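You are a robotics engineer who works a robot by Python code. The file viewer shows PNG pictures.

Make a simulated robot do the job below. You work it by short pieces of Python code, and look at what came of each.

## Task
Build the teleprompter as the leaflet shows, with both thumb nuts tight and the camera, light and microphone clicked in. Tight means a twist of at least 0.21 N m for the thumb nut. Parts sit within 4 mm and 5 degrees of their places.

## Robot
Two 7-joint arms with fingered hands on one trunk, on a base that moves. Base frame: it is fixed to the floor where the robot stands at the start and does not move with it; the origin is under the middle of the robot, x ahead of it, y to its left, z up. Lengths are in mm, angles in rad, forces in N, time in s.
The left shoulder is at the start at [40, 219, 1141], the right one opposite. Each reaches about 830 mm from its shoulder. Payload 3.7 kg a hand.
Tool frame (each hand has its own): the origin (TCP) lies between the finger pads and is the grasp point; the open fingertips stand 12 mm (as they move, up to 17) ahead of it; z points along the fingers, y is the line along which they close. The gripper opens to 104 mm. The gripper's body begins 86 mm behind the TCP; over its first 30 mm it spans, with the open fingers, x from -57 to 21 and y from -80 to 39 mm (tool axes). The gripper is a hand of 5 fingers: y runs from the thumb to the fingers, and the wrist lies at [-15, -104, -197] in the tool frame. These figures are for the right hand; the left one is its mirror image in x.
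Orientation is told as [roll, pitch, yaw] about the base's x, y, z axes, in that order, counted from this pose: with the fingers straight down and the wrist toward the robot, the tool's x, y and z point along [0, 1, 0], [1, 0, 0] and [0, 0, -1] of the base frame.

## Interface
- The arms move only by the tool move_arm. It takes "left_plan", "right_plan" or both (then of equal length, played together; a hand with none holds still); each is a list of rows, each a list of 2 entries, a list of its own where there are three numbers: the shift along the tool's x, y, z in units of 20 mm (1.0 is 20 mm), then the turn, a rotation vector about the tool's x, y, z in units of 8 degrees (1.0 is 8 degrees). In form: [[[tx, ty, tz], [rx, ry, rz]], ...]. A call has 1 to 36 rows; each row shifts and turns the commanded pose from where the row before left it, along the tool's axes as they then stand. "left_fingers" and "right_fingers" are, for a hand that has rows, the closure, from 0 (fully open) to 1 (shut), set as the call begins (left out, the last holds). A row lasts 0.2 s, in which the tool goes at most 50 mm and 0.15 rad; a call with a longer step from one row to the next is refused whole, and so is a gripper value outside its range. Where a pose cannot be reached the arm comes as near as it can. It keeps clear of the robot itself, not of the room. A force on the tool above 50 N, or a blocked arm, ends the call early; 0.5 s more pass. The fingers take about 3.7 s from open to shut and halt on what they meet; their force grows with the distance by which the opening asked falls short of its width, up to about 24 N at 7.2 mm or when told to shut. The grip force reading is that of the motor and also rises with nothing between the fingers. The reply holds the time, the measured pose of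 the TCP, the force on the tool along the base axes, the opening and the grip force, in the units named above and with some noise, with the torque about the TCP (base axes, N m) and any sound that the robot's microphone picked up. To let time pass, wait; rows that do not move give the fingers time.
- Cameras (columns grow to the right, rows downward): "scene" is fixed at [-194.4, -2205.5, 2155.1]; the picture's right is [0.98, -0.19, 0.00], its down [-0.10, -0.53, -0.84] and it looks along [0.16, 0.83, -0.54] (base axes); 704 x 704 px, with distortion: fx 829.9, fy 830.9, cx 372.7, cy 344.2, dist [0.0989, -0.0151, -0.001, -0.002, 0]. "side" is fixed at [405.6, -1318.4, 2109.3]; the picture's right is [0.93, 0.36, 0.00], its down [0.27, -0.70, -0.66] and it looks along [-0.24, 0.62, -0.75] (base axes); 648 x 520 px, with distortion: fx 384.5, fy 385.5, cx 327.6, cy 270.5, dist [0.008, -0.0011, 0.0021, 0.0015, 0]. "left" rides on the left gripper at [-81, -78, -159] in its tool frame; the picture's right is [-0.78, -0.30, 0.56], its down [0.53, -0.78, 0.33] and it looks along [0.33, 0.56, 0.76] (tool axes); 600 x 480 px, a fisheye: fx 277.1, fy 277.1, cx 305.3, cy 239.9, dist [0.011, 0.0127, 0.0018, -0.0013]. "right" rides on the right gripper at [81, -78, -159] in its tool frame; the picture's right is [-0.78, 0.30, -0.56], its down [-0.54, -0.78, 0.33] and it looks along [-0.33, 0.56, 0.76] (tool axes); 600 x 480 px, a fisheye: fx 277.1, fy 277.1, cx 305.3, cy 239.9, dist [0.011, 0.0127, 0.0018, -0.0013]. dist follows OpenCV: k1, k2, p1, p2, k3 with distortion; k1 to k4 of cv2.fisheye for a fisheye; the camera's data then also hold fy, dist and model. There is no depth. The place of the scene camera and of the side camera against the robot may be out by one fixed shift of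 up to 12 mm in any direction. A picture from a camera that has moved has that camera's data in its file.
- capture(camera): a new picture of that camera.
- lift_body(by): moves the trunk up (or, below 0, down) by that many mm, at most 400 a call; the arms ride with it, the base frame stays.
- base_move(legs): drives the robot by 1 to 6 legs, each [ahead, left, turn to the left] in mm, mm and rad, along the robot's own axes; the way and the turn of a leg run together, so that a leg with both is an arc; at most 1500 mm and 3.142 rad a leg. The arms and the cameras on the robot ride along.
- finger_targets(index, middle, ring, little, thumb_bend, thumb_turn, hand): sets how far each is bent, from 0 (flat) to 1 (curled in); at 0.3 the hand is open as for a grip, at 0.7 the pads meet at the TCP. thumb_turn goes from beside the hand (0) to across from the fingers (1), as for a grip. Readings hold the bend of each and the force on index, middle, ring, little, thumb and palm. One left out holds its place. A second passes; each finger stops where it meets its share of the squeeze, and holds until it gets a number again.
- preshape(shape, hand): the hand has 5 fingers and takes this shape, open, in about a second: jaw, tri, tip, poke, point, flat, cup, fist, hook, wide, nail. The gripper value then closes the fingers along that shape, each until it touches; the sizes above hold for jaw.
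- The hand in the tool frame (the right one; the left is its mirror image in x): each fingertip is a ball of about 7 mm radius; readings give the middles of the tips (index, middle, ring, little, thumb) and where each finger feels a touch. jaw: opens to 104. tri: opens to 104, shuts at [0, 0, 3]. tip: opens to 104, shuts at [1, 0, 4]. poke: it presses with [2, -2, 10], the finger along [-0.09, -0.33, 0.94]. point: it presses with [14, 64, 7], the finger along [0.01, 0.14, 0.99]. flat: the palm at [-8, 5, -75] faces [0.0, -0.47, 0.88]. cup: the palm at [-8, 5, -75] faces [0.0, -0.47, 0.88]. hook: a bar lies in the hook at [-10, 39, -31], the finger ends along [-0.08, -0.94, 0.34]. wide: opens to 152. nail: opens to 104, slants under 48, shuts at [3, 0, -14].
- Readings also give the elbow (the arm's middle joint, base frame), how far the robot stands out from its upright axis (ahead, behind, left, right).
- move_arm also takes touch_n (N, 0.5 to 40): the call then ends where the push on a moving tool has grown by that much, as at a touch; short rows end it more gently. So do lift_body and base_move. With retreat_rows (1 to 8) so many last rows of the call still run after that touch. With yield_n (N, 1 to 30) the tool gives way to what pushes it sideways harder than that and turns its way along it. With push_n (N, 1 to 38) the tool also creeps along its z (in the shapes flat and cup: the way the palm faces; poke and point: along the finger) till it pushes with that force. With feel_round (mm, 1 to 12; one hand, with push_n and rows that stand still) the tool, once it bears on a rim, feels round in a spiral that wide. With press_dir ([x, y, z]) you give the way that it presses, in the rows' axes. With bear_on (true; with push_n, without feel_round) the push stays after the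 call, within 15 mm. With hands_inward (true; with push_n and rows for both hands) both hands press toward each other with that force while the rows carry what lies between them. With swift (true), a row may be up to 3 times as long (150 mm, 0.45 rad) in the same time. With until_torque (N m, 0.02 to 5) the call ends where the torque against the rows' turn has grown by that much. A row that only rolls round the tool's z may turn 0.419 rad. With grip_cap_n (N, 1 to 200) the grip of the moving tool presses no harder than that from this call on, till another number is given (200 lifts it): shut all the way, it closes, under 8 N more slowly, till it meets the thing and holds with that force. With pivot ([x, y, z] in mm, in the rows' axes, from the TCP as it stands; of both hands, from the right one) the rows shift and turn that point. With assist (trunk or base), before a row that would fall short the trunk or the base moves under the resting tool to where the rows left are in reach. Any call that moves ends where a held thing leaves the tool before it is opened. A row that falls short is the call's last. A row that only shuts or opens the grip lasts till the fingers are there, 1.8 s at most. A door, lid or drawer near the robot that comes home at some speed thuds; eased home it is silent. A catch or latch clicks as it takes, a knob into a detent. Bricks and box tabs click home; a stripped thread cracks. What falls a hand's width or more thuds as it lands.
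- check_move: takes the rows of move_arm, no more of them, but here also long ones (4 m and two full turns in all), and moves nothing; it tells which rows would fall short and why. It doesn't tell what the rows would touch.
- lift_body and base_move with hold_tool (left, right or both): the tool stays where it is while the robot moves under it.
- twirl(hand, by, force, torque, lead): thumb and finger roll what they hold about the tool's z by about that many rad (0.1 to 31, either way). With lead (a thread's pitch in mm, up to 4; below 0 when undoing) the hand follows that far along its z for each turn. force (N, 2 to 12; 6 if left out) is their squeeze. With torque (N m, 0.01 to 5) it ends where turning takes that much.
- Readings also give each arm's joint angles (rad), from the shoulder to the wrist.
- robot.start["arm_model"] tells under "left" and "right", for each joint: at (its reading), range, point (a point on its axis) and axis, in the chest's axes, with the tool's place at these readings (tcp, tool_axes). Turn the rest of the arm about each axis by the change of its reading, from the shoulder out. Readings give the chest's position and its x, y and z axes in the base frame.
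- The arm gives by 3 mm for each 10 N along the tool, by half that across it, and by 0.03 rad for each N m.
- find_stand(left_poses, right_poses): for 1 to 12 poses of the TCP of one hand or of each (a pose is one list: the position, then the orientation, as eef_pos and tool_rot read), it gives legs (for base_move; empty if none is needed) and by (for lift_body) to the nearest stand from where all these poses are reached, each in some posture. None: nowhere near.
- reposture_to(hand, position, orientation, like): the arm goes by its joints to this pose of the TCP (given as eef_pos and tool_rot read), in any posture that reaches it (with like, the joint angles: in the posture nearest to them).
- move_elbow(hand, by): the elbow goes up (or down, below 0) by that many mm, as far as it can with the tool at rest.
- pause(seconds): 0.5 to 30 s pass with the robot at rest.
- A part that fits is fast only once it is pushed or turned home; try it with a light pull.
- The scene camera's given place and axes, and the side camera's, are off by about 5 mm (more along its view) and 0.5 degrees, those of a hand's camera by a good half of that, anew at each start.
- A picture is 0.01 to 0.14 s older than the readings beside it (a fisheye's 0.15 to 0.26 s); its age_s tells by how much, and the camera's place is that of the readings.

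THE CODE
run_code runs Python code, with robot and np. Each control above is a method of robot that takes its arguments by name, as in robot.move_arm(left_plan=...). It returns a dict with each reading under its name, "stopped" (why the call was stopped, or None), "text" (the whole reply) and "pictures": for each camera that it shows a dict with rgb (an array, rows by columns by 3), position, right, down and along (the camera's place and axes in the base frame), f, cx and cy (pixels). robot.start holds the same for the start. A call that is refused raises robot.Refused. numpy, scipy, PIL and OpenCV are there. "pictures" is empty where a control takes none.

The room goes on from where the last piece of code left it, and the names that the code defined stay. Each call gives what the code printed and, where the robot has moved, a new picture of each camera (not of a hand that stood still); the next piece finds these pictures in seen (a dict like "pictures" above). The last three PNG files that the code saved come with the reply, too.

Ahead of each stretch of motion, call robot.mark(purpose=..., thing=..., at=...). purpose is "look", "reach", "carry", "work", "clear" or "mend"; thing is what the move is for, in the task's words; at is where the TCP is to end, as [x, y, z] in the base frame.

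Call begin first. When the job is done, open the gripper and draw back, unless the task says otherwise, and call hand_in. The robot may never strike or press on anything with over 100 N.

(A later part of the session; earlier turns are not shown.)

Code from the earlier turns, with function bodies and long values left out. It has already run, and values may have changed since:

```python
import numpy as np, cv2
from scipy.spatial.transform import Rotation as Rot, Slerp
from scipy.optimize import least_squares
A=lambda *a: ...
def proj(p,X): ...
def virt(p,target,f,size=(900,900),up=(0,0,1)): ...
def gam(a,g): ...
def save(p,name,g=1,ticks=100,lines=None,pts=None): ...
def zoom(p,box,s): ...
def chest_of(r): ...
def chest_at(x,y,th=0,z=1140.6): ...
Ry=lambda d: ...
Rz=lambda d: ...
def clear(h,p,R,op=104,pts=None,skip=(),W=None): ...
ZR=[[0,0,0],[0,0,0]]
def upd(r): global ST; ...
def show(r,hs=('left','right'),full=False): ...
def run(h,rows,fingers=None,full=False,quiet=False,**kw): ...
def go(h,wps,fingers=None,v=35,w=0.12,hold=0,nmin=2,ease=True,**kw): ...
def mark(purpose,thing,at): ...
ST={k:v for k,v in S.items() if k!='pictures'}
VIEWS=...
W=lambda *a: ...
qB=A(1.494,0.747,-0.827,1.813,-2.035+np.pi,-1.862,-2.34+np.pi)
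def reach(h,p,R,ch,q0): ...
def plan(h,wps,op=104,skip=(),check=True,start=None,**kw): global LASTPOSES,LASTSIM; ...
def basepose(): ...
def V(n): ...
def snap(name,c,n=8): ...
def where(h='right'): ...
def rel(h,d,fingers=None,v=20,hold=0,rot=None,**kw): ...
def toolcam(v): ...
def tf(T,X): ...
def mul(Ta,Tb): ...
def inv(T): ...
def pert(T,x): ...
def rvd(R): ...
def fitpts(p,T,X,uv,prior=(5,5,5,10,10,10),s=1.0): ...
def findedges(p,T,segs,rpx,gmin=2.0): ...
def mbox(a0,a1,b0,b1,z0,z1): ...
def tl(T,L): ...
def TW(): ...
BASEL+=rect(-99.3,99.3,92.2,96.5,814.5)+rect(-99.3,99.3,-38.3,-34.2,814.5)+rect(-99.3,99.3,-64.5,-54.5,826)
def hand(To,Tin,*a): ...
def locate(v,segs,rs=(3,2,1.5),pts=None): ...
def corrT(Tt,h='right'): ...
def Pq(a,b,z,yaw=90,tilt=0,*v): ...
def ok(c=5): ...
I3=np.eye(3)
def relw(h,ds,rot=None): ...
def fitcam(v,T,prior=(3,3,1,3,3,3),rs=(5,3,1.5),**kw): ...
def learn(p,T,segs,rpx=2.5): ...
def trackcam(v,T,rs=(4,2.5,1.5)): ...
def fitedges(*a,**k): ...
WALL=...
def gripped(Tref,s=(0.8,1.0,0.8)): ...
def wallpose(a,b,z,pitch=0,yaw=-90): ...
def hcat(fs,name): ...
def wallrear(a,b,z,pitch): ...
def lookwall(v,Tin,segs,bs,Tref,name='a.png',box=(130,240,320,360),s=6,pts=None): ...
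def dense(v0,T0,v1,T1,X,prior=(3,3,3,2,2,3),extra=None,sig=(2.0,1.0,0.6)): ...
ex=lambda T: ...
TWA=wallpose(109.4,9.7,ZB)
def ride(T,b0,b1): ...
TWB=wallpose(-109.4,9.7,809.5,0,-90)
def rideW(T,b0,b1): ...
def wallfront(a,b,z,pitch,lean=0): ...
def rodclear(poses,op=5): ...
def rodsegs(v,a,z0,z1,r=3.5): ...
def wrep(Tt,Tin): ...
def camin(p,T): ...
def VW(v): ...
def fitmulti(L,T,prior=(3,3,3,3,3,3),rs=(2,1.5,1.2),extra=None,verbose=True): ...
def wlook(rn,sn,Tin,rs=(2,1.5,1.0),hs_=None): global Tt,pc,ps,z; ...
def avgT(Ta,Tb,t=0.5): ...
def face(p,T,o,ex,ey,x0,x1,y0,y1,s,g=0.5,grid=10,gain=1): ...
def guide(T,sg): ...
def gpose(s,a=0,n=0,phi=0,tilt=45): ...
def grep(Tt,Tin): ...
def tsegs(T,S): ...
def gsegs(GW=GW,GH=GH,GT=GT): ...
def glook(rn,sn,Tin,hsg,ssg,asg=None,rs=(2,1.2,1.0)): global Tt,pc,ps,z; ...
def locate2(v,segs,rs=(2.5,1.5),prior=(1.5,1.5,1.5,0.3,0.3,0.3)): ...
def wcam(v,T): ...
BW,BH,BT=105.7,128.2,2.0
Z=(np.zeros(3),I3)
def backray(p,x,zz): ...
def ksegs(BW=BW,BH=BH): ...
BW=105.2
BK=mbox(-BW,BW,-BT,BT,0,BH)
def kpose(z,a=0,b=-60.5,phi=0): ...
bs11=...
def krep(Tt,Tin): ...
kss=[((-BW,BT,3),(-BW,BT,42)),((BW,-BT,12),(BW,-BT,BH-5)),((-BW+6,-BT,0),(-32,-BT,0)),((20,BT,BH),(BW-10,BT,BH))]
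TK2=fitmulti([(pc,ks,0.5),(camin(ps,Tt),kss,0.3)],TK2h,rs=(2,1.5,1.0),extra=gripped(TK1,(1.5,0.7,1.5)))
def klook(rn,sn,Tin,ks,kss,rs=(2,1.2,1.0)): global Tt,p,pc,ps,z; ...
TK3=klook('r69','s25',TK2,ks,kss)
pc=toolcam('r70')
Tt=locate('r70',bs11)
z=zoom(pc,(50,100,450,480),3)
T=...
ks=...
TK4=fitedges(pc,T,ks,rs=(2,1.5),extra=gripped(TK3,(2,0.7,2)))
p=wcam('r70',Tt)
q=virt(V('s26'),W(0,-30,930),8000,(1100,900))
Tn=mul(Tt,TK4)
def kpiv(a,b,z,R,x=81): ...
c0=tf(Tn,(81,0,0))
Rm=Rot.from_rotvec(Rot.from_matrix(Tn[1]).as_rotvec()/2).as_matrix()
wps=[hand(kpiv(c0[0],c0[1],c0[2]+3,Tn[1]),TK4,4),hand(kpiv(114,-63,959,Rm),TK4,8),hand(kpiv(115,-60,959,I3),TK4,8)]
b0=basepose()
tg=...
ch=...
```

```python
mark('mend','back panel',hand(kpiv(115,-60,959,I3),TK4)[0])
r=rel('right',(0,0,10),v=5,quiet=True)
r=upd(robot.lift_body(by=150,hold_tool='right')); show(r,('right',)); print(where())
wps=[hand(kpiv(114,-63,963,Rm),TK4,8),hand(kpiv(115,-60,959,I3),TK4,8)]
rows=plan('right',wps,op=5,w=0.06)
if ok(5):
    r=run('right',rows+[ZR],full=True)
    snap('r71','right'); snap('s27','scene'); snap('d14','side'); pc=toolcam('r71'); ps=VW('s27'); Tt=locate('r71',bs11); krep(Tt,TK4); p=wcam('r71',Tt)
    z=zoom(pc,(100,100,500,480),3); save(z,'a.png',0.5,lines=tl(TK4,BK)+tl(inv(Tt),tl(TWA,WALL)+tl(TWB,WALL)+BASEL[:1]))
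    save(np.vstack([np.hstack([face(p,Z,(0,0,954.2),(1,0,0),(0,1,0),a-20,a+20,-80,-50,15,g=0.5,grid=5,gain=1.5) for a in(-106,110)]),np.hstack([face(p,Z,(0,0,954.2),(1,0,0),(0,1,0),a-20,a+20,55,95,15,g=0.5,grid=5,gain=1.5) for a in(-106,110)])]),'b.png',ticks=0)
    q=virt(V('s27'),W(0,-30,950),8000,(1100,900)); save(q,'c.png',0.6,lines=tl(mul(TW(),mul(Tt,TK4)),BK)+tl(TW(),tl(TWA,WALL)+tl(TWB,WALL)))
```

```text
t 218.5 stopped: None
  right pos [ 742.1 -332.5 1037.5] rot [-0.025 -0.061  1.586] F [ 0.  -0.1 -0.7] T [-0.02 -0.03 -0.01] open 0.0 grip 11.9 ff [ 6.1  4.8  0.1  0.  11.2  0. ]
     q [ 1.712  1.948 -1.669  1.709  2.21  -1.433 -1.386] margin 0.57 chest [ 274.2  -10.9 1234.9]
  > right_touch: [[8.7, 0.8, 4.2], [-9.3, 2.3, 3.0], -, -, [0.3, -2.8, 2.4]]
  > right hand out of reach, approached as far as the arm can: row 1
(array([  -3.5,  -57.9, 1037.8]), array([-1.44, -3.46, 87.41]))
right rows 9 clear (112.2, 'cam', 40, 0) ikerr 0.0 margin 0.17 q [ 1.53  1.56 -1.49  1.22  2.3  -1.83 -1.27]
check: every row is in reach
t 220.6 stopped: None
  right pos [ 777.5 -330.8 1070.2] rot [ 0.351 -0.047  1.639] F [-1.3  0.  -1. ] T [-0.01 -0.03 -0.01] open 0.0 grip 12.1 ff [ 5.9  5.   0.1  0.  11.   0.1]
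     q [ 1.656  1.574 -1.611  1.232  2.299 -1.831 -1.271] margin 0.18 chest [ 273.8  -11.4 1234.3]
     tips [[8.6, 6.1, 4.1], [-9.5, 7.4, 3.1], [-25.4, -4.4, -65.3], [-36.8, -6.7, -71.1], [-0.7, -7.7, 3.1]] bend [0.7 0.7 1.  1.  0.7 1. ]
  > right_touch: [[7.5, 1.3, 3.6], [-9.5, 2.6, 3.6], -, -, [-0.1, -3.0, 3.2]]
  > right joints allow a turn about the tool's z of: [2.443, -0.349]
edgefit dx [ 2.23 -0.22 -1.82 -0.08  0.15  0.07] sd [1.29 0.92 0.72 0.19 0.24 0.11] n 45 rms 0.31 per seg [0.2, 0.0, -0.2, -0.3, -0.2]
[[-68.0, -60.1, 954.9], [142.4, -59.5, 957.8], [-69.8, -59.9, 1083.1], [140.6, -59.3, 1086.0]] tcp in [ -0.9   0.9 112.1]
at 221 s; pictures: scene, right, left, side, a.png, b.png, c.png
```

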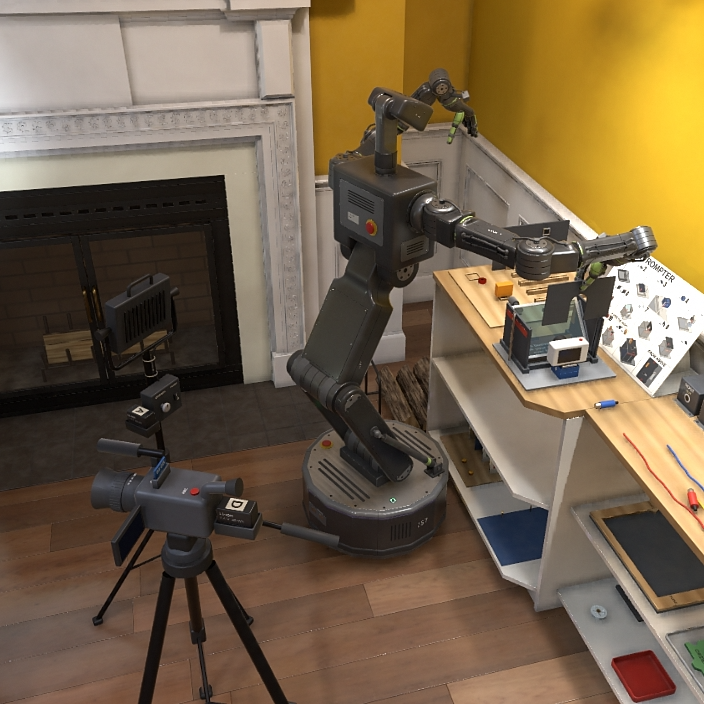

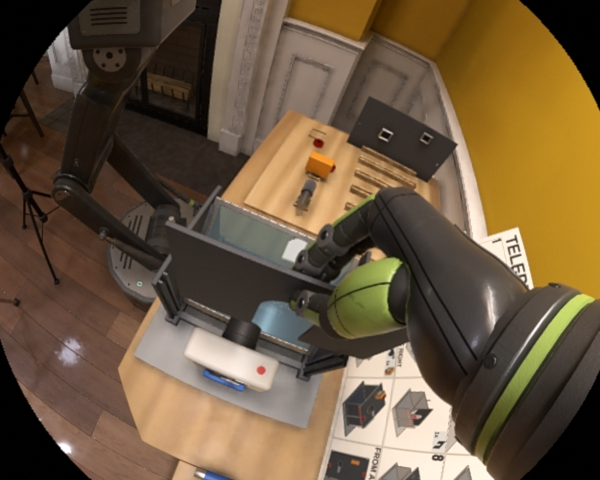

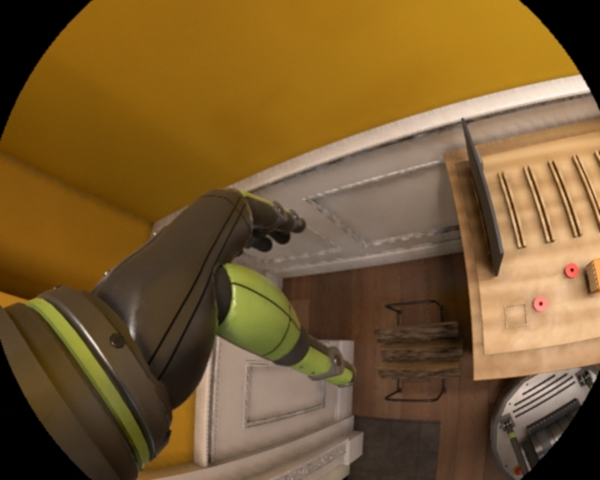

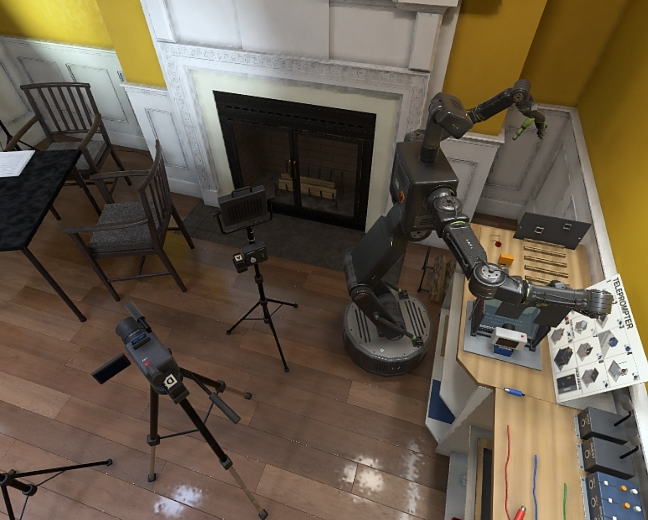

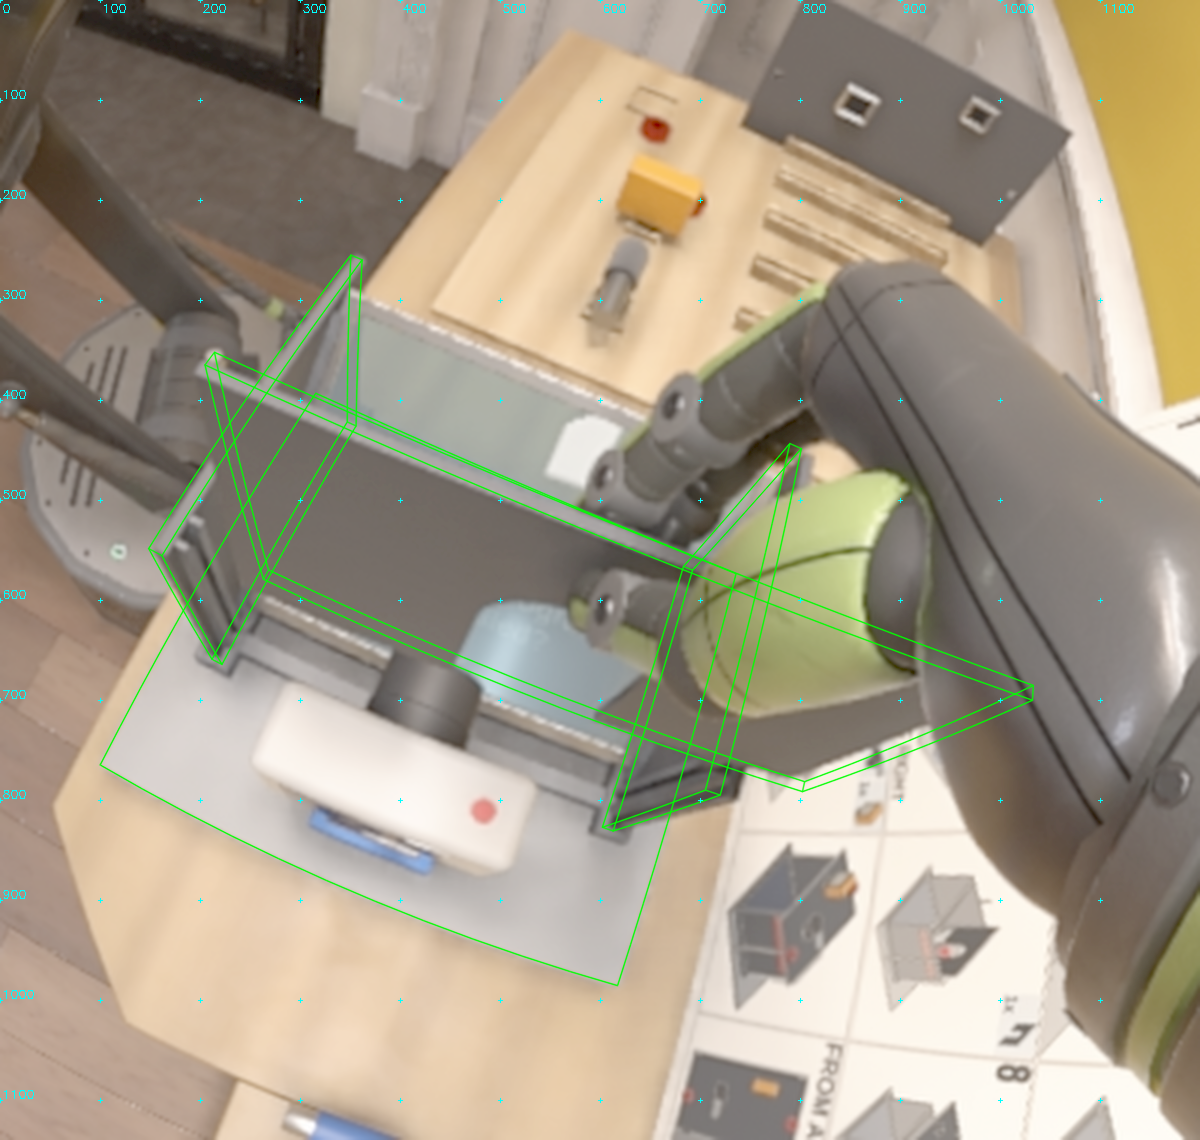

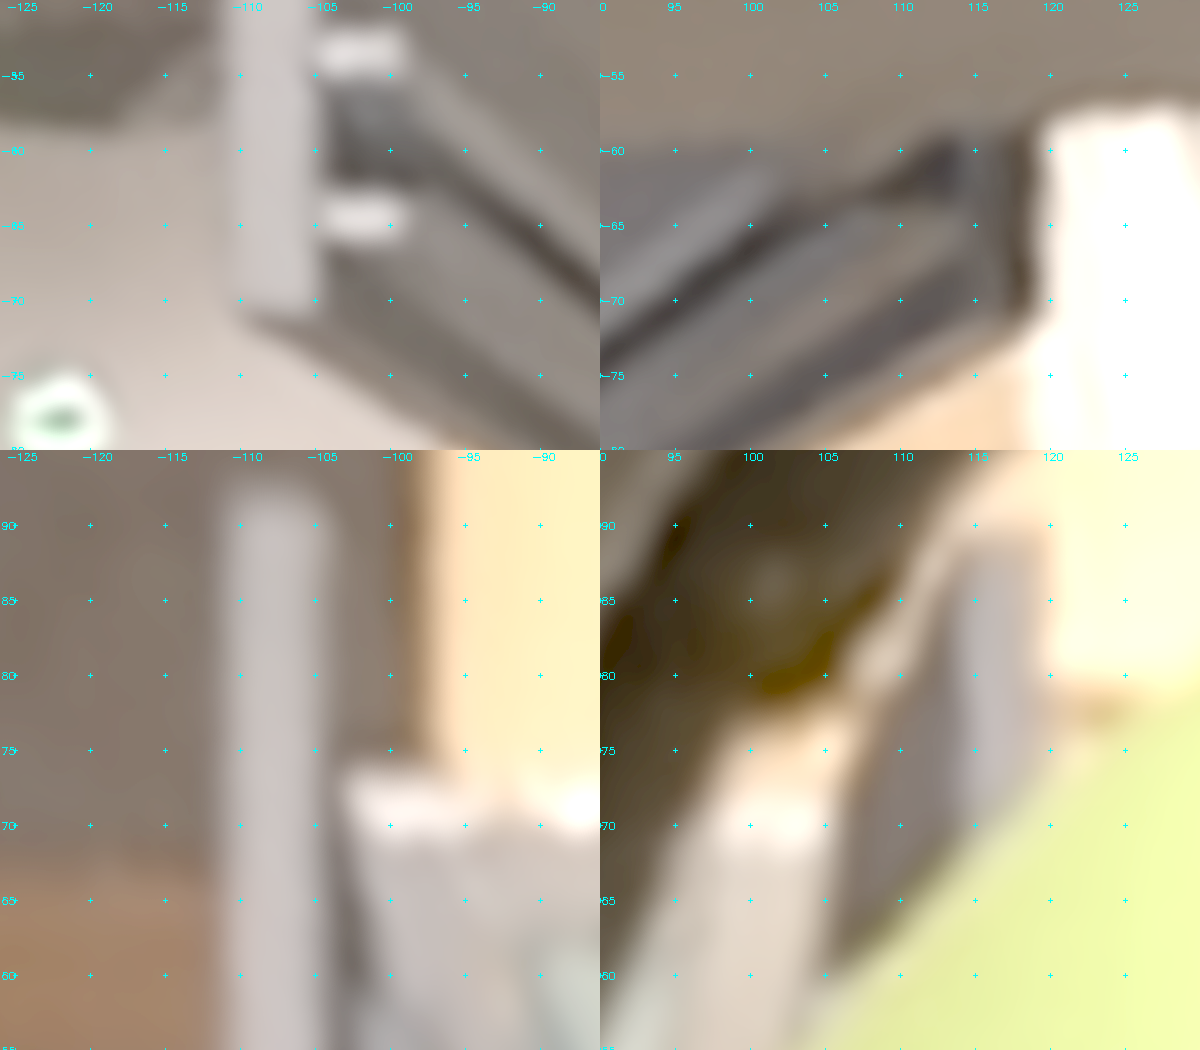

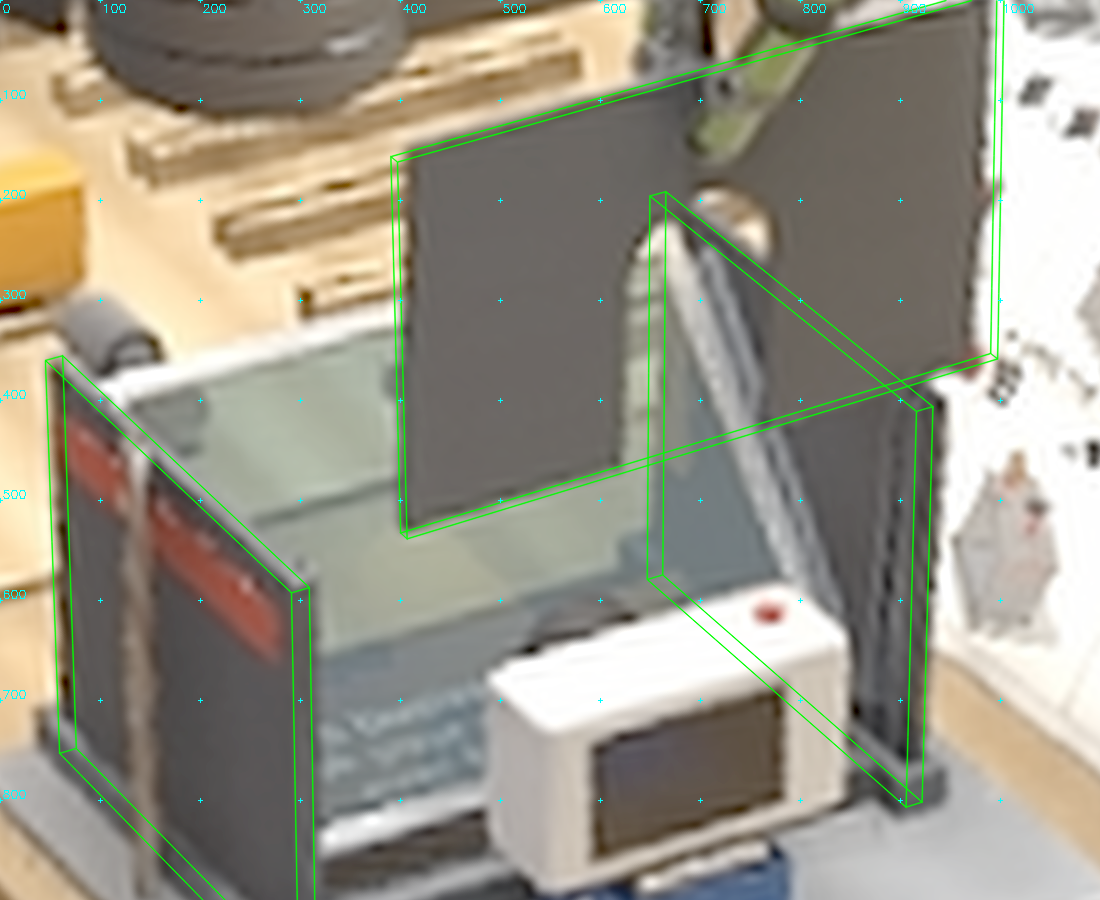

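```python
T71=Tt
T=fitpts(z,TK4,[(-BW,-BT,BH),(-BW,-BT,0),(BW,-BT,0)],[(197,377),(244,588),(770,774)],s=3,prior=(10,10,2,10,10,10))
ks71=[((-BW,-BT,3),(-BW,-BT,BH-40)),((-BW+6,-BT,BH),(-15,-BT,BH)),((BW,-BT,3),(BW,-BT,70)),((-BW+6,-BT,0),(-50,-BT,0)),((30,-BT,0),(BW-3,-BT,0))]
TK5=fitedges(pc,T,ks71,rs=(2,1.5),extra=gripped(TK4,(1,0.7,1))); krep(Tt,TK5)
ks71s=[((-BW,BT,3),(-BW,BT,BH-8)),((BW,-BT,10),(BW,-BT,BH-5)),((-BW+6,-BT,0),(-32,-BT,0)),((-BW+8,-BT,BH),(-30,-BT,BH))]
TK5=fitmulti([(pc,ks71,0.5),(camin(ps,Tt),ks71s,0.3)],TK5,rs=(1.5,1.0),extra=gripped(TK4,(1,0.7,1))); krep(Tt,TK5)
ks68=[((-BW,-BT,15),(-BW,-BT,BH-8)),((-BW+6,-BT,BH),(-15,-BT,BH)),((BW,-BT,15),(BW,-BT,BH-12)),((-BW+10,-BT,0),(-40,-BT,0)),((40,-BT,0),(BW-10,-BT,0))]
ks70s=[((-BW,BT,3),(-BW,BT,BH-15)),((BW,-BT,5),(BW,-BT,BH-5)),((-BW+4,-BT,0),(-75,-BT,0))]
FR=[('r68','s24',TK2,ks68,kss),('r69','s25',TK3,ks68,kss),('r70','s26',TK4,ks,ks70s),('r71','s27',TK5,ks71,ks71s)]
D=[]
for rn,sn,Tk,h_,s_ in FR:
    T_=locate2(rn,bs11[:3],prior=(1.5,1.5,1.5,0.2,0.2,0.2)); c1=toolcam(rn); c2=camin(VW(sn),T_); D.append((T_,Tk,[(c1,findedges(c1,Tk,h_,1.2),0.4),(c2,findedges(c2,Tk,s_,1.2),0.25)]))
def f(x):
    out=[x[:2]/3]
    for i,(T_,Tk,L) in enumerate(D):
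        Tx=pert(Tk,x[2+6*i:8+6*i])
        for c,m,s in L: out.append(((proj(c,tf(Tx,m[0]*A(1+x[0]/BW,1,1+x[1]/BH)))-m[1])*m[2]).sum(1)/s)
        out.append([(inv(Tx)[0][1]-0.9)/0.6])
    return np.concatenate(out)
s=least_squares(f,np.zeros(26),loss='soft_l1'); print(s.x[:2],np.sqrt(np.diag(np.linalg.pinv(s.jac.T@s.jac)))[:2])
for i,(T_,Tk,L) in enumerate(D):
    Tx=pert(Tk,s.x[2+6*i:8+6*i]); w=BW+s.x[0]; print(tf(mul(T_,Tx),[(-w,0,0),(w,0,0)]).round(1).tolist(),inv(Tx)[0].round(1))
save(z,'a.png',0.5,lines=tl(TK5,BK))
q=virt(V('s27'),W(0,-30,950),8000,(1100,900)); save(q,'c.png',0.6,lines=tl(mul(TW(),mul(Tt,TK5)),BK))
```

```text
dx [-6.84 -0.24 -4.44 -0.83  3.57  3.63] res [ 0.7  0.5 -6.  -3.   6.2  1.1]
edgefit dx [ 1.73 -1.39  4.43  0.03 -1.04 -0.43] sd [0.33 0.2  0.55 0.13 0.37 0.17] n 41 rms 0.24 per seg [0.0, -0.0, -0.1, -0.0, 0.1]
[[-72.5, -67.4, 959.5], [137.4, -55.1, 953.0], [-68.7, -65.3, 1087.6], [141.2, -53.0, 1081.1]] tcp in [ -1.    0.7 112.2]
multi dx [-0.35 -0.16  1.28  0.27  0.34  0.1 ] sd [0.3  0.19 0.5  0.11 0.26 0.11]
   n 41 rms 0.31 {0: -0.4, 1: -0.07, 2: 0.01, 3: -0.25, 4: -0.1}
   n 16 rms 0.32 {0: 0.15, 1: 0.13, 2: 0.37, 3: 0.51}
[[-72.8, -67.7, 961.4], [137.1, -55.1, 953.6], [-68.2, -66.2, 1089.5], [141.7, -53.6, 1081.8]] tcp in [ -1.4   1.4 111. ]
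edgefit dx [-0.09 -0.51 -1.47  0.02 -0.05 -0.03] sd [0.88 0.82 0.86 0.17 0.17 0.1 ] n 41 rms 0.42 per seg [-0.0, -0.0, -0.1]
edgefit dx [-0.43  0.88 -1.41 -0.08 -0.09  0.17] sd [0.9  0.84 0.79 0.18 0.17 0.1 ] n 43 rms 0.41 per seg [0.1, -0.0, -0.1]
edgefit dx [-0.3  -0.44 -1.88  0.01 -0.07 -0.06] sd [0.79 0.68 0.68 0.18 0.18 0.08] n 48 rms 0.41 per seg [-0.1, -0.0, -0.1]
edgefit dx [ 1.75 -0.67 -1.37 -0.02  0.1   0.18] sd [1.04 0.8  0.71 0.17 0.19 0.11] n 40 rms 0.21 per seg [0.1, -0.0, -0.1]
[-0.369 -2.237] [0.142 0.503]
[[-108.3, -71.6, 966.0], [101.2, -65.2, 969.8]] [ -1.2   1.  110.1]
[[-106.4, -63.6, 961.6], [103.2, -61.4, 963.8]] [ -2.1   1.3 109.7]
[[-59.3, -53.5, 886.3], [134.6, -68.0, 964.9]] [ -1.3   1.  109.7]
[[-72.3, -68.1, 962.4], [136.9, -55.9, 955.4]] [ -0.6   1.1 109.4]
at 221 s; pictures: a.png, c.png
```

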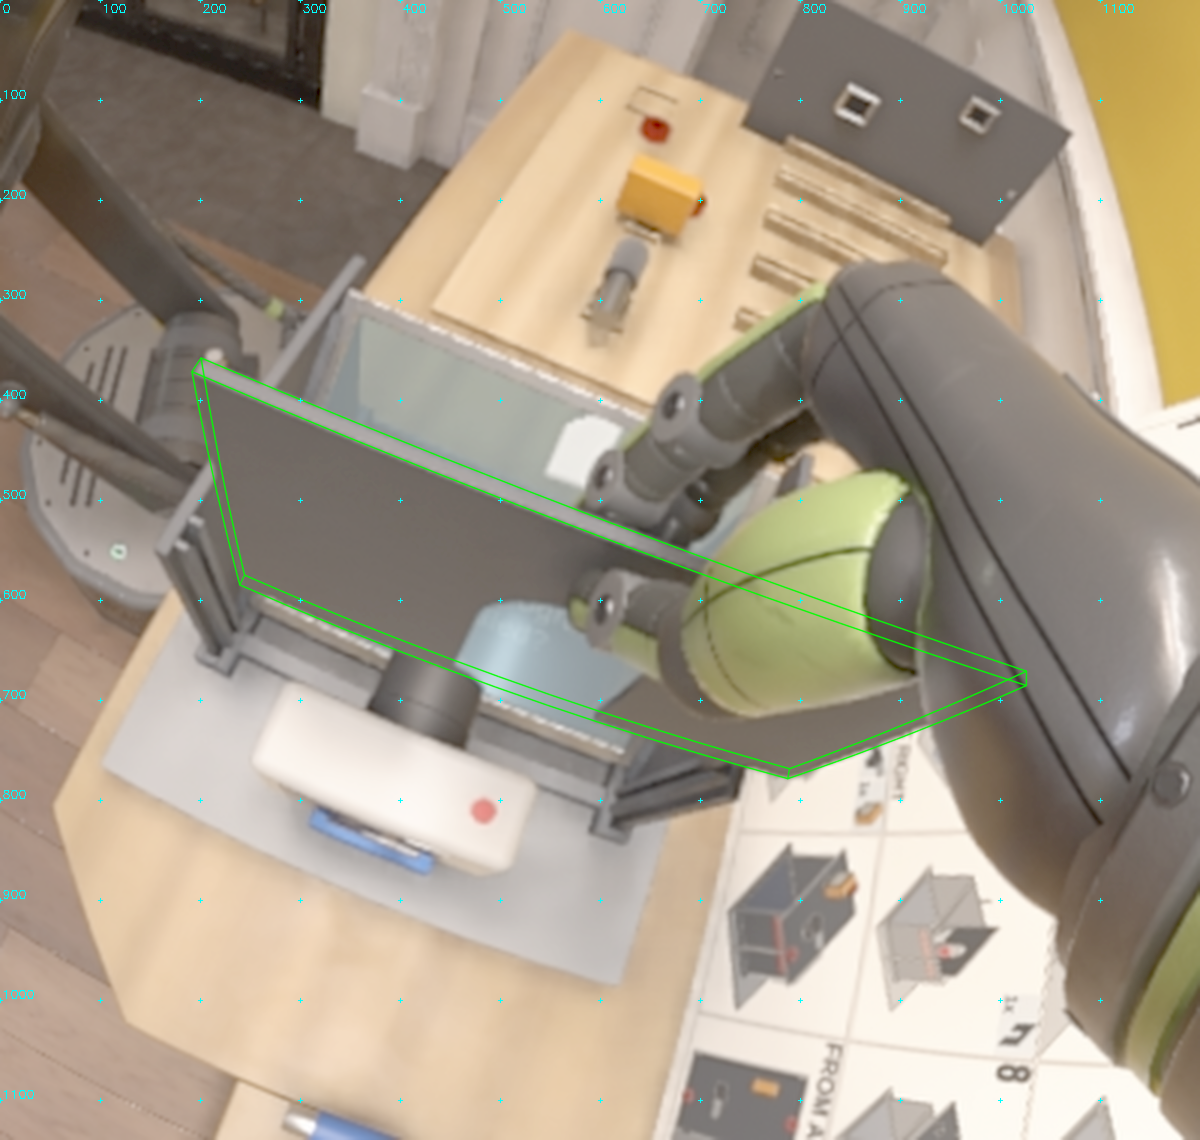

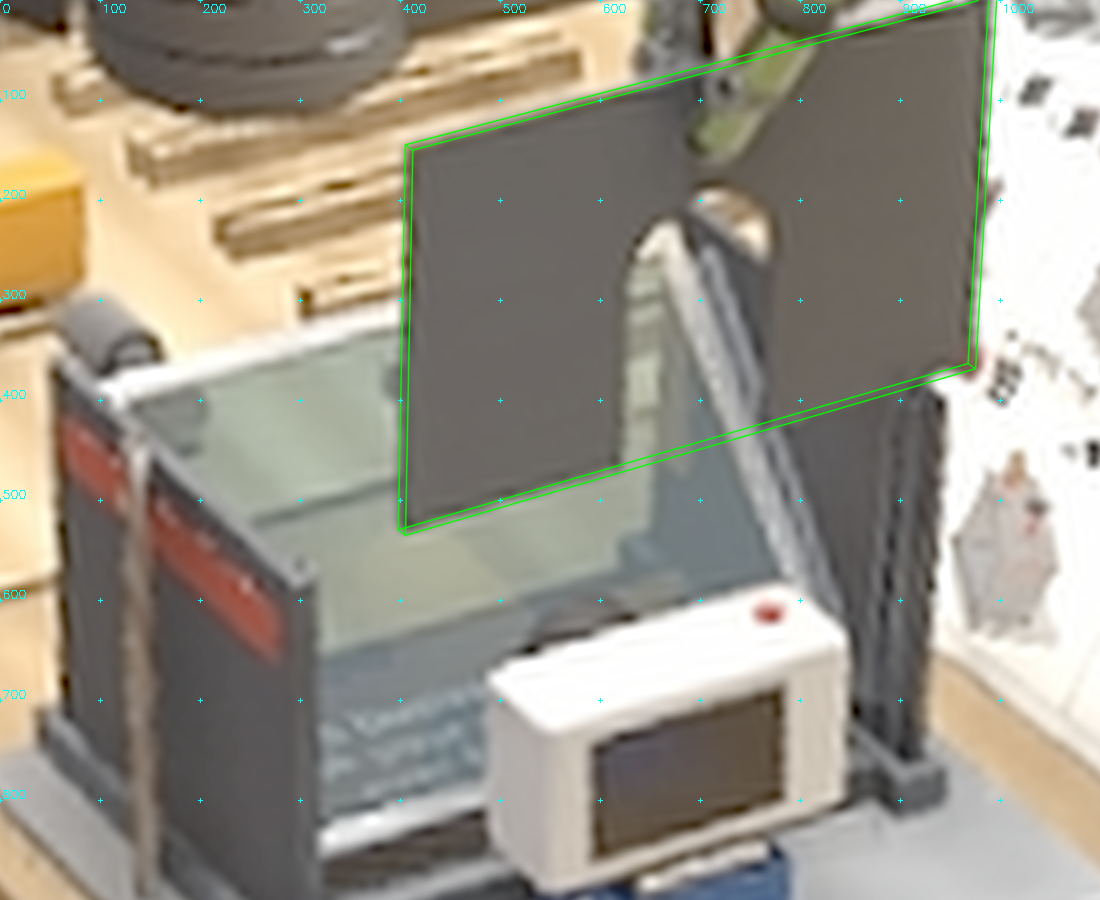

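```python
BW,BH=104.9,126.3; BK=mbox(-BW,BW,-BT,BT,0,BH); TK5=pert(TK5,s.x[20:26]); TK5=pert(TK5,A(0,0,-0.3,0,0,0))
def KS():
    return ([((-BW,-BT,3),(-BW,-BT,BH-40)),((-BW+6,-BT,BH),(-15,-BT,BH)),((BW,-BT,6),(BW,-BT,70)),((-BW+10,-BT,0),(-50,-BT,0)),((30,-BT,0),(BW-10,-BT,0))],
            [((-BW,BT,8),(-BW,BT,BH-8)),((BW,-BT,10),(BW,-BT,BH-5)),((-BW+8,-BT,0),(-32,-BT,0)),((-BW+8,-BT,BH),(-30,-BT,BH))])
def klook(rn,sn,Tin,rs=(5,3,2,1.5),pts=None):
    global pc,ps,Tt,z,p
    if rn not in VIEWS: snap(rn,'right'); snap(sn,'scene')
    pc=toolcam(rn); ps=VW(sn); Tt=locate(rn,bs11[:3]); ks,kss=KS()
    T=fitedges(pc,Tin,ks,prior=(8,8,3,5,5,5),rs=rs,extra=gripped(TK5,(0.7,0.7,0.5))); krep(Tt,T)
    T2=fitmulti([(pc,ks,0.5),(camin(ps,Tt),kss,0.3)],T,rs=(1.2,1.0),extra=gripped(TK5,(0.7,0.7,0.5))); krep(Tt,T2); p=wcam(rn,Tt)
    z=zoom(pc,(120,180,430,400),4); save(z,'a.png',0.5,lines=tl(T2,BK)+tl(inv(Tt),tl(TWA,WALL)+tl(TWB,WALL)))
    save(np.vstack([np.hstack([face(p,Z,(0,0,954.2),(1,0,0),(0,1,0),a-20,a+20,-78,-48,15,g=0.5,grid=5,gain=1.5) for a in(-102,108)]),np.hstack([gam(zoom(p,(150,265,210,325),10)['rgb'],0.45),gam(zoom(p,(325,325,385,385),10)['rgb'],0.45)])]),'b.png',ticks=0)
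    q=virt(V(sn),W(0,-30,950),7000,(950,800)); save(q,'c.png',0.6,lines=tl(mul(TW(),mul(Tt,T2)),BK)+tl(TW(),tl(TWA,WALL)+tl(TWB,WALL))); return T2
r=go('right',relw('right',[(0,0,-3.5),(-8.5,0,-5)]),v=2.5,hold=1,full=True)
TK6=klook('r72','s28',TK5)
```

```text
t 222.3 stopped: None
  right pos [ 769.5 -332.4 1067.2] rot [ 0.355 -0.05   1.64 ] F [ 0.2 -0.1  0.4] T [ 0.01 -0.1  -0.02] open 0.0 grip 12.1 ff [ 5.9  5.3  0.   0.1 11.2  0. ]
     q [ 1.646  1.602 -1.614  1.272  2.306 -1.817 -1.267] margin 0.19 chest [ 273.7  -11.5 1234.3]
     tips [[8.6, 6.1, 4.1], [-9.5, 7.4, 3.1], [-25.4, -4.4, -65.3], [-36.8, -6.7, -71.1], [-0.7, -7.7, 3.1]] bend [0.7 0.7 1.  1.  0.7 1. ]
  > right_touch: [[8.0, 0.2, 4.2], [-9.1, 2.2, 3.3], -, -, [-0.3, -2.9, 3.0]]
  > right joints allow a turn about the tool's z of: [2.443, -0.349]
edgefit dx [ 1.21  1.4  -0.18 -0.17  0.16 -0.13] sd [1.14 1.04 0.73 0.22 0.22 0.12] n 41 rms 0.24 per seg [0.0, 0.0, -0.0]
edgefit dx [ 2.76  0.82  1.09  0.78 -2.02  0.2 ] sd [0.5  0.22 0.56 0.12 0.5  0.2 ] n 40 rms 0.47 per seg [0.8, 0.0, -0.4, 0.2, 0.2]
[[-79.1, -68.9, 957.0], [130.3, -56.5, 957.2], [-79.2, -68.6, 1083.3], [130.2, -56.2, 1083.5]] tcp in [  0.5   1.8 108.6]
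multi dx [ 1.29  0.38 -0.83 -0.07 -0.39 -0.16] sd [0.34 0.18 0.4  0.1  0.26 0.11]
   n 39 rms 0.25 {0: -0.33, 1: -0.05, 2: 0.04, 3: 0.0, 4: -0.1}
   n 14 rms 0.34 {0: 0.07, 1: 0.06, 2: -0.13, 3: 0.7}
[[-77.9, -68.2, 955.5], [131.6, -56.3, 957.0], [-78.8, -67.8, 1081.8], [130.6, -55.9, 1083.3]] tcp in [ -0.1   1.3 109.5]
at 222 s; pictures: scene, right, side, a.png, b.png, c.png
```

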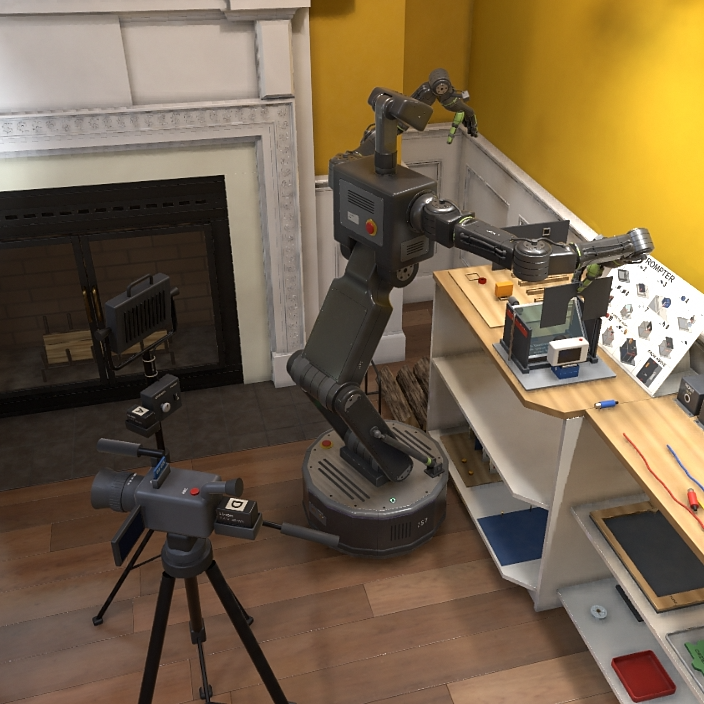

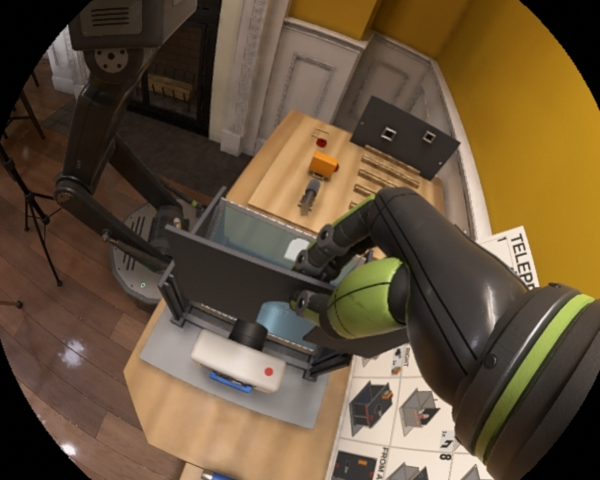

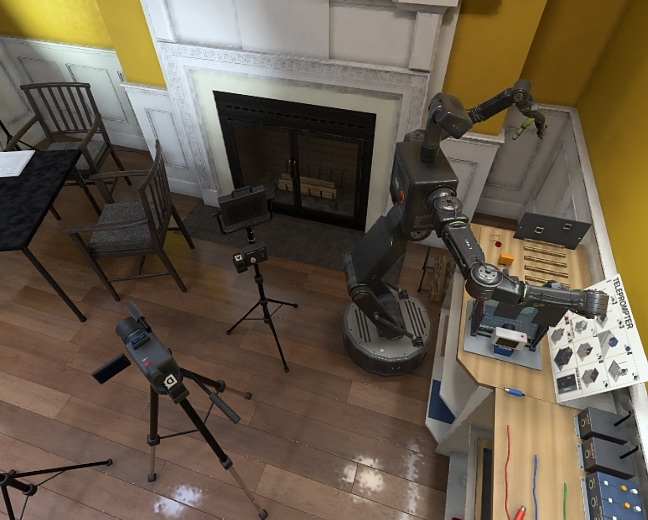

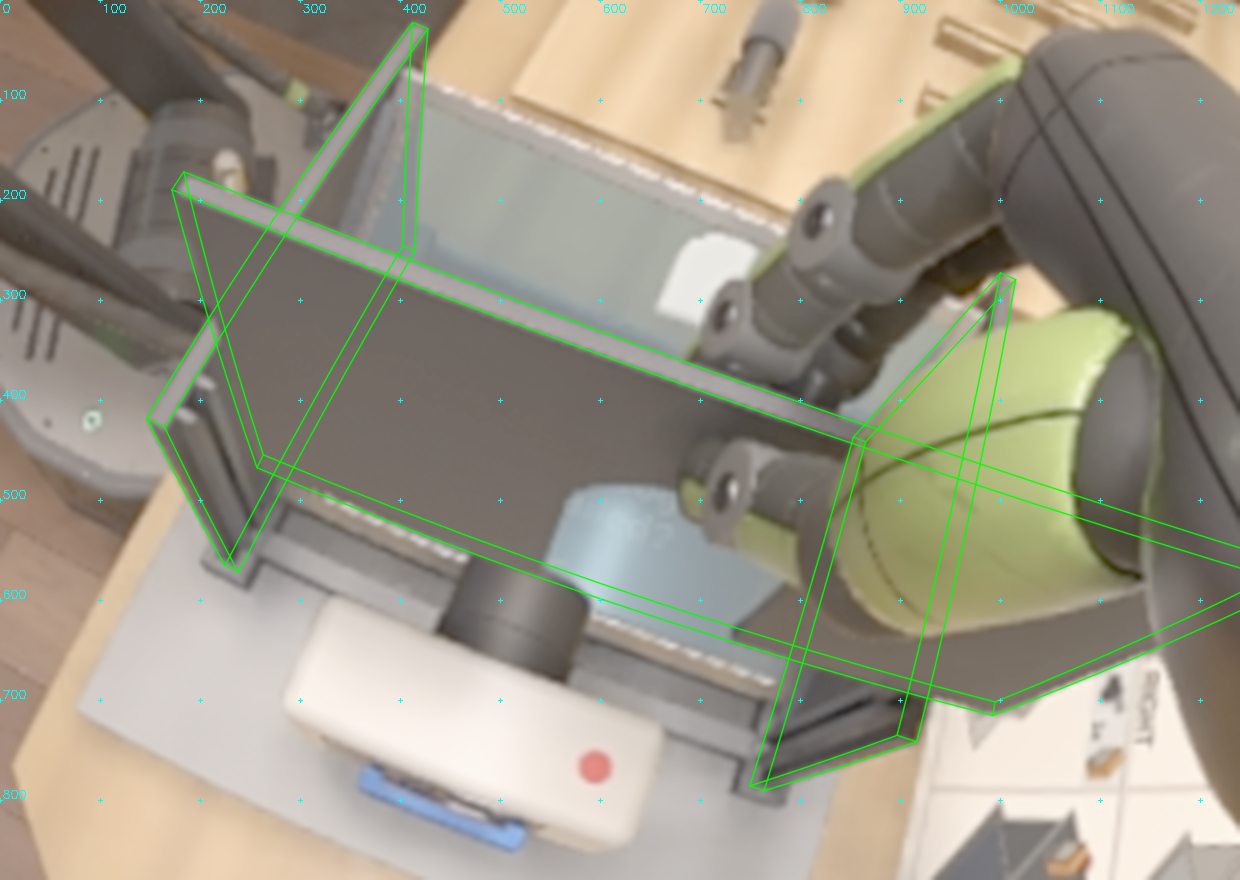

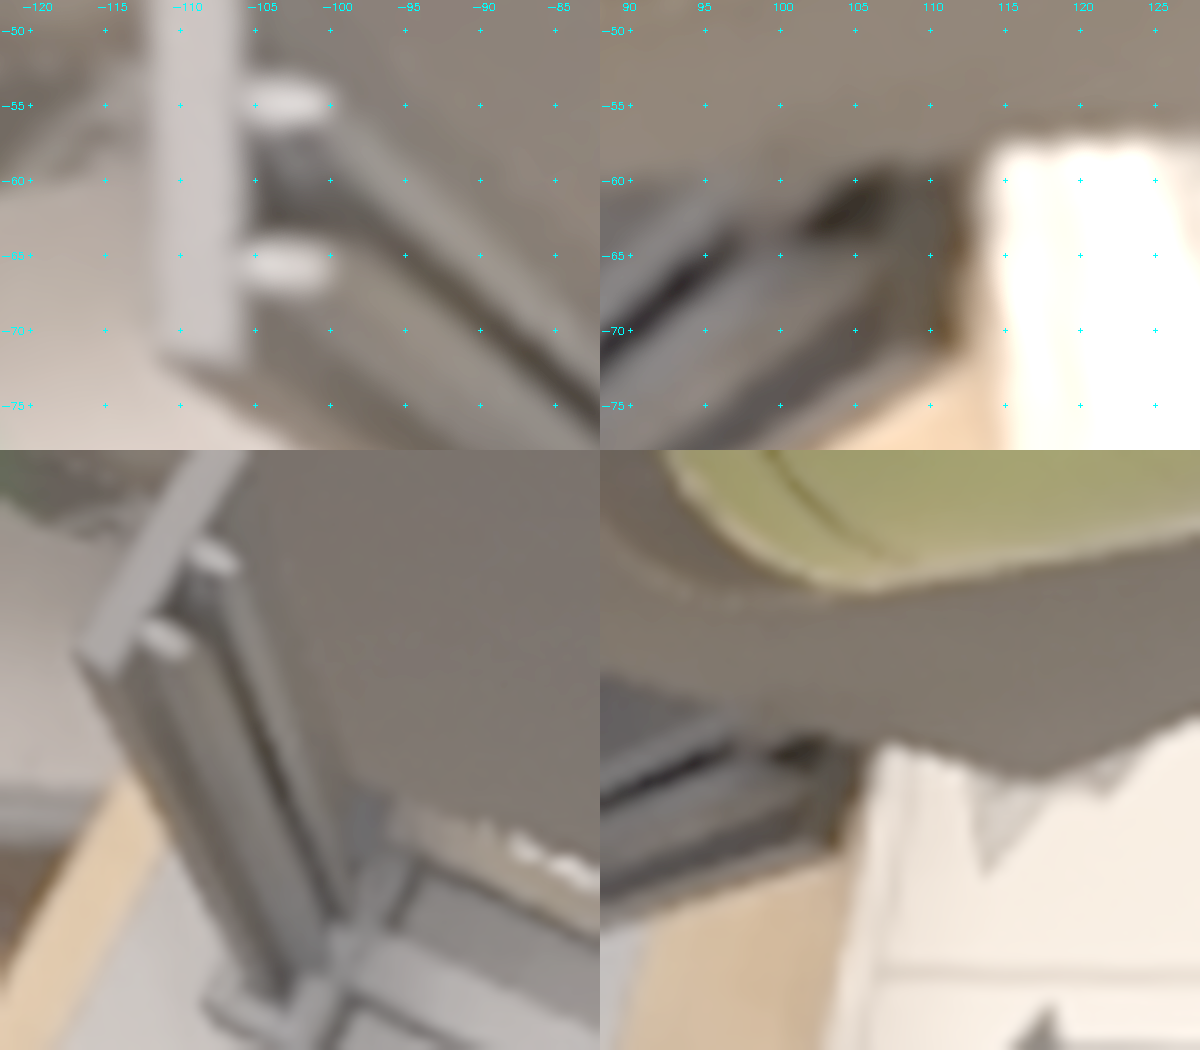

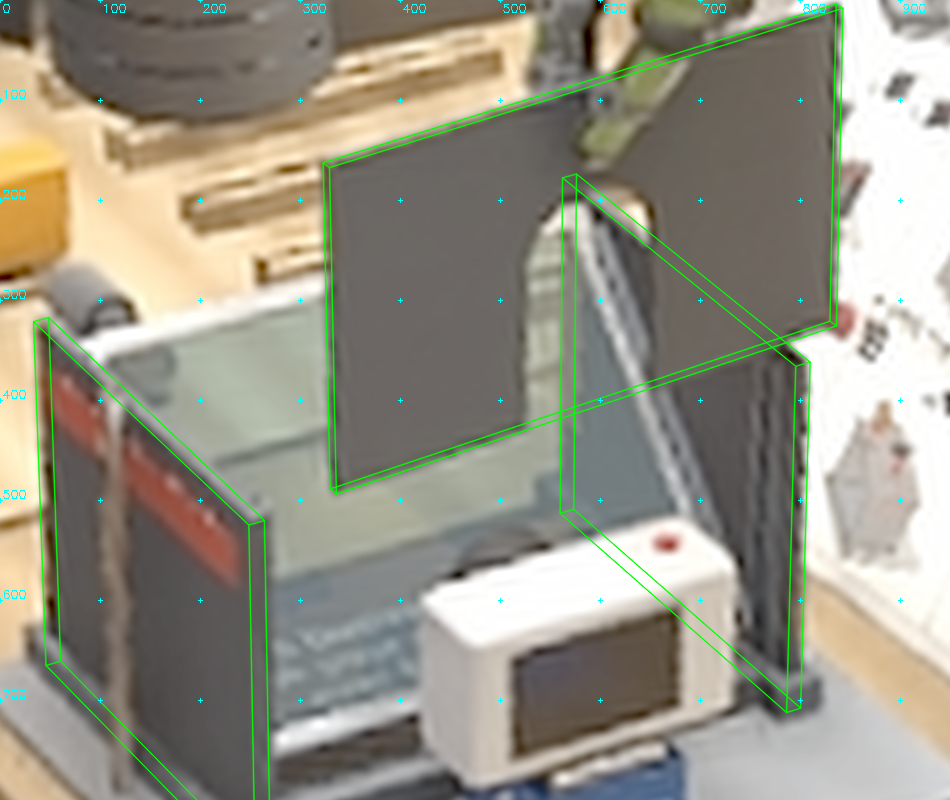

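```python
def kfar(a,b,z,phi,bn=None):
    R=Rz(0 if bn is None else np.degrees((b-bn)/(2*BW)))@Ry(phi); return (A(a,b,z)-R@A(BW,0,0),R)
CO=corrT(Tt); print(CO[0]); Tn=mul(Tt,TK6)
rows=plan('right',[hand((Tn[0]+A(0,0,5),Tn[1]),TK6,4),hand(kfar(103,-60.5,960,2),TK6,8)],op=5,w=0.04)
r=run('right',rows+[ZR],full=True)
TK7=klook('r73','s29',TK6)
```

```text
[-1.084  1.361  0.651]
right rows 7 clear (118.7, 'wallF', 10, 0) ikerr 0.0 margin 0.19 q [ 1.5   1.67 -1.48  1.36  2.34 -1.79 -1.18]
check: every row is in reach
t 224.0 stopped: None
  right pos [ 746.1 -332.4 1074.3] rot [ 0.395 -0.047  1.587] F [-0.2  0.5 -1.1] T [ 0.   -0.03  0.02] open 0.0 grip 11.9 ff [ 6.3  4.4  0.   0.  10.5  0.1]
     q [ 1.646  1.676 -1.595  1.374  2.325 -1.806 -1.169] margin 0.2 chest [ 273.6  -11.6 1234.3]
     tips [[8.6, 6.1, 4.1], [-8.8, 6.4, 3.8], [-25.4, -4.4, -65.3], [-36.8, -6.7, -71.1], [-0.7, -7.7, 3.1]] bend [0.7 0.7 1.  1.  0.7 1. ]
  > right_touch: [[7.1, 1.8, 3.5], [-9.8, 2.1, 5.0], -, -, [-0.2, -2.1, 2.9]]
  > right joints allow a turn about the tool's z of: [2.443, -0.349]
edgefit dx [ 1.95  0.01 -1.52 -0.06  0.12 -0.03] sd [1.15 0.92 0.88 0.19 0.23 0.12] n 41 rms 0.42 per seg [0.1, -0.0, -0.1]
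edgefit dx [-1.39 -1.53  0.12 -1.16  1.36  1.  ] sd [0.78 0.27 0.6  0.15 0.49 0.2 ] n 34 rms 0.52 per seg [0.0, -0.5, -0.5, 0.5]
[[-107.5, -63.6, 968.1], [101.9, -58.4, 956.2], [-100.5, -60.9, 1094.1], [108.9, -55.7, 1082.3]] tcp in [ -1.3   0.6 109.4]
multi dx [-1.68 -0.09  0.58  0.23  1.    0.29] sd [0.82 0.33 0.78 0.16 0.5  0.22]
   n 32 rms 0.45 {1: 0.0, 2: -0.81, 3: -0.62, 4: 0.39}
   n 7 rms 0.57 {0: 0.04, 1: 0.2, 3: 0.76}
[[-109.0, -64.2, 970.6], [100.1, -58.0, 955.1], [-99.8, -62.0, 1096.5], [109.4, -55.8, 1081.0]] tcp in [ -1.5   1.1 108.8]
at 224 s; pictures: scene, right, side, a.png, b.png, c.png
```

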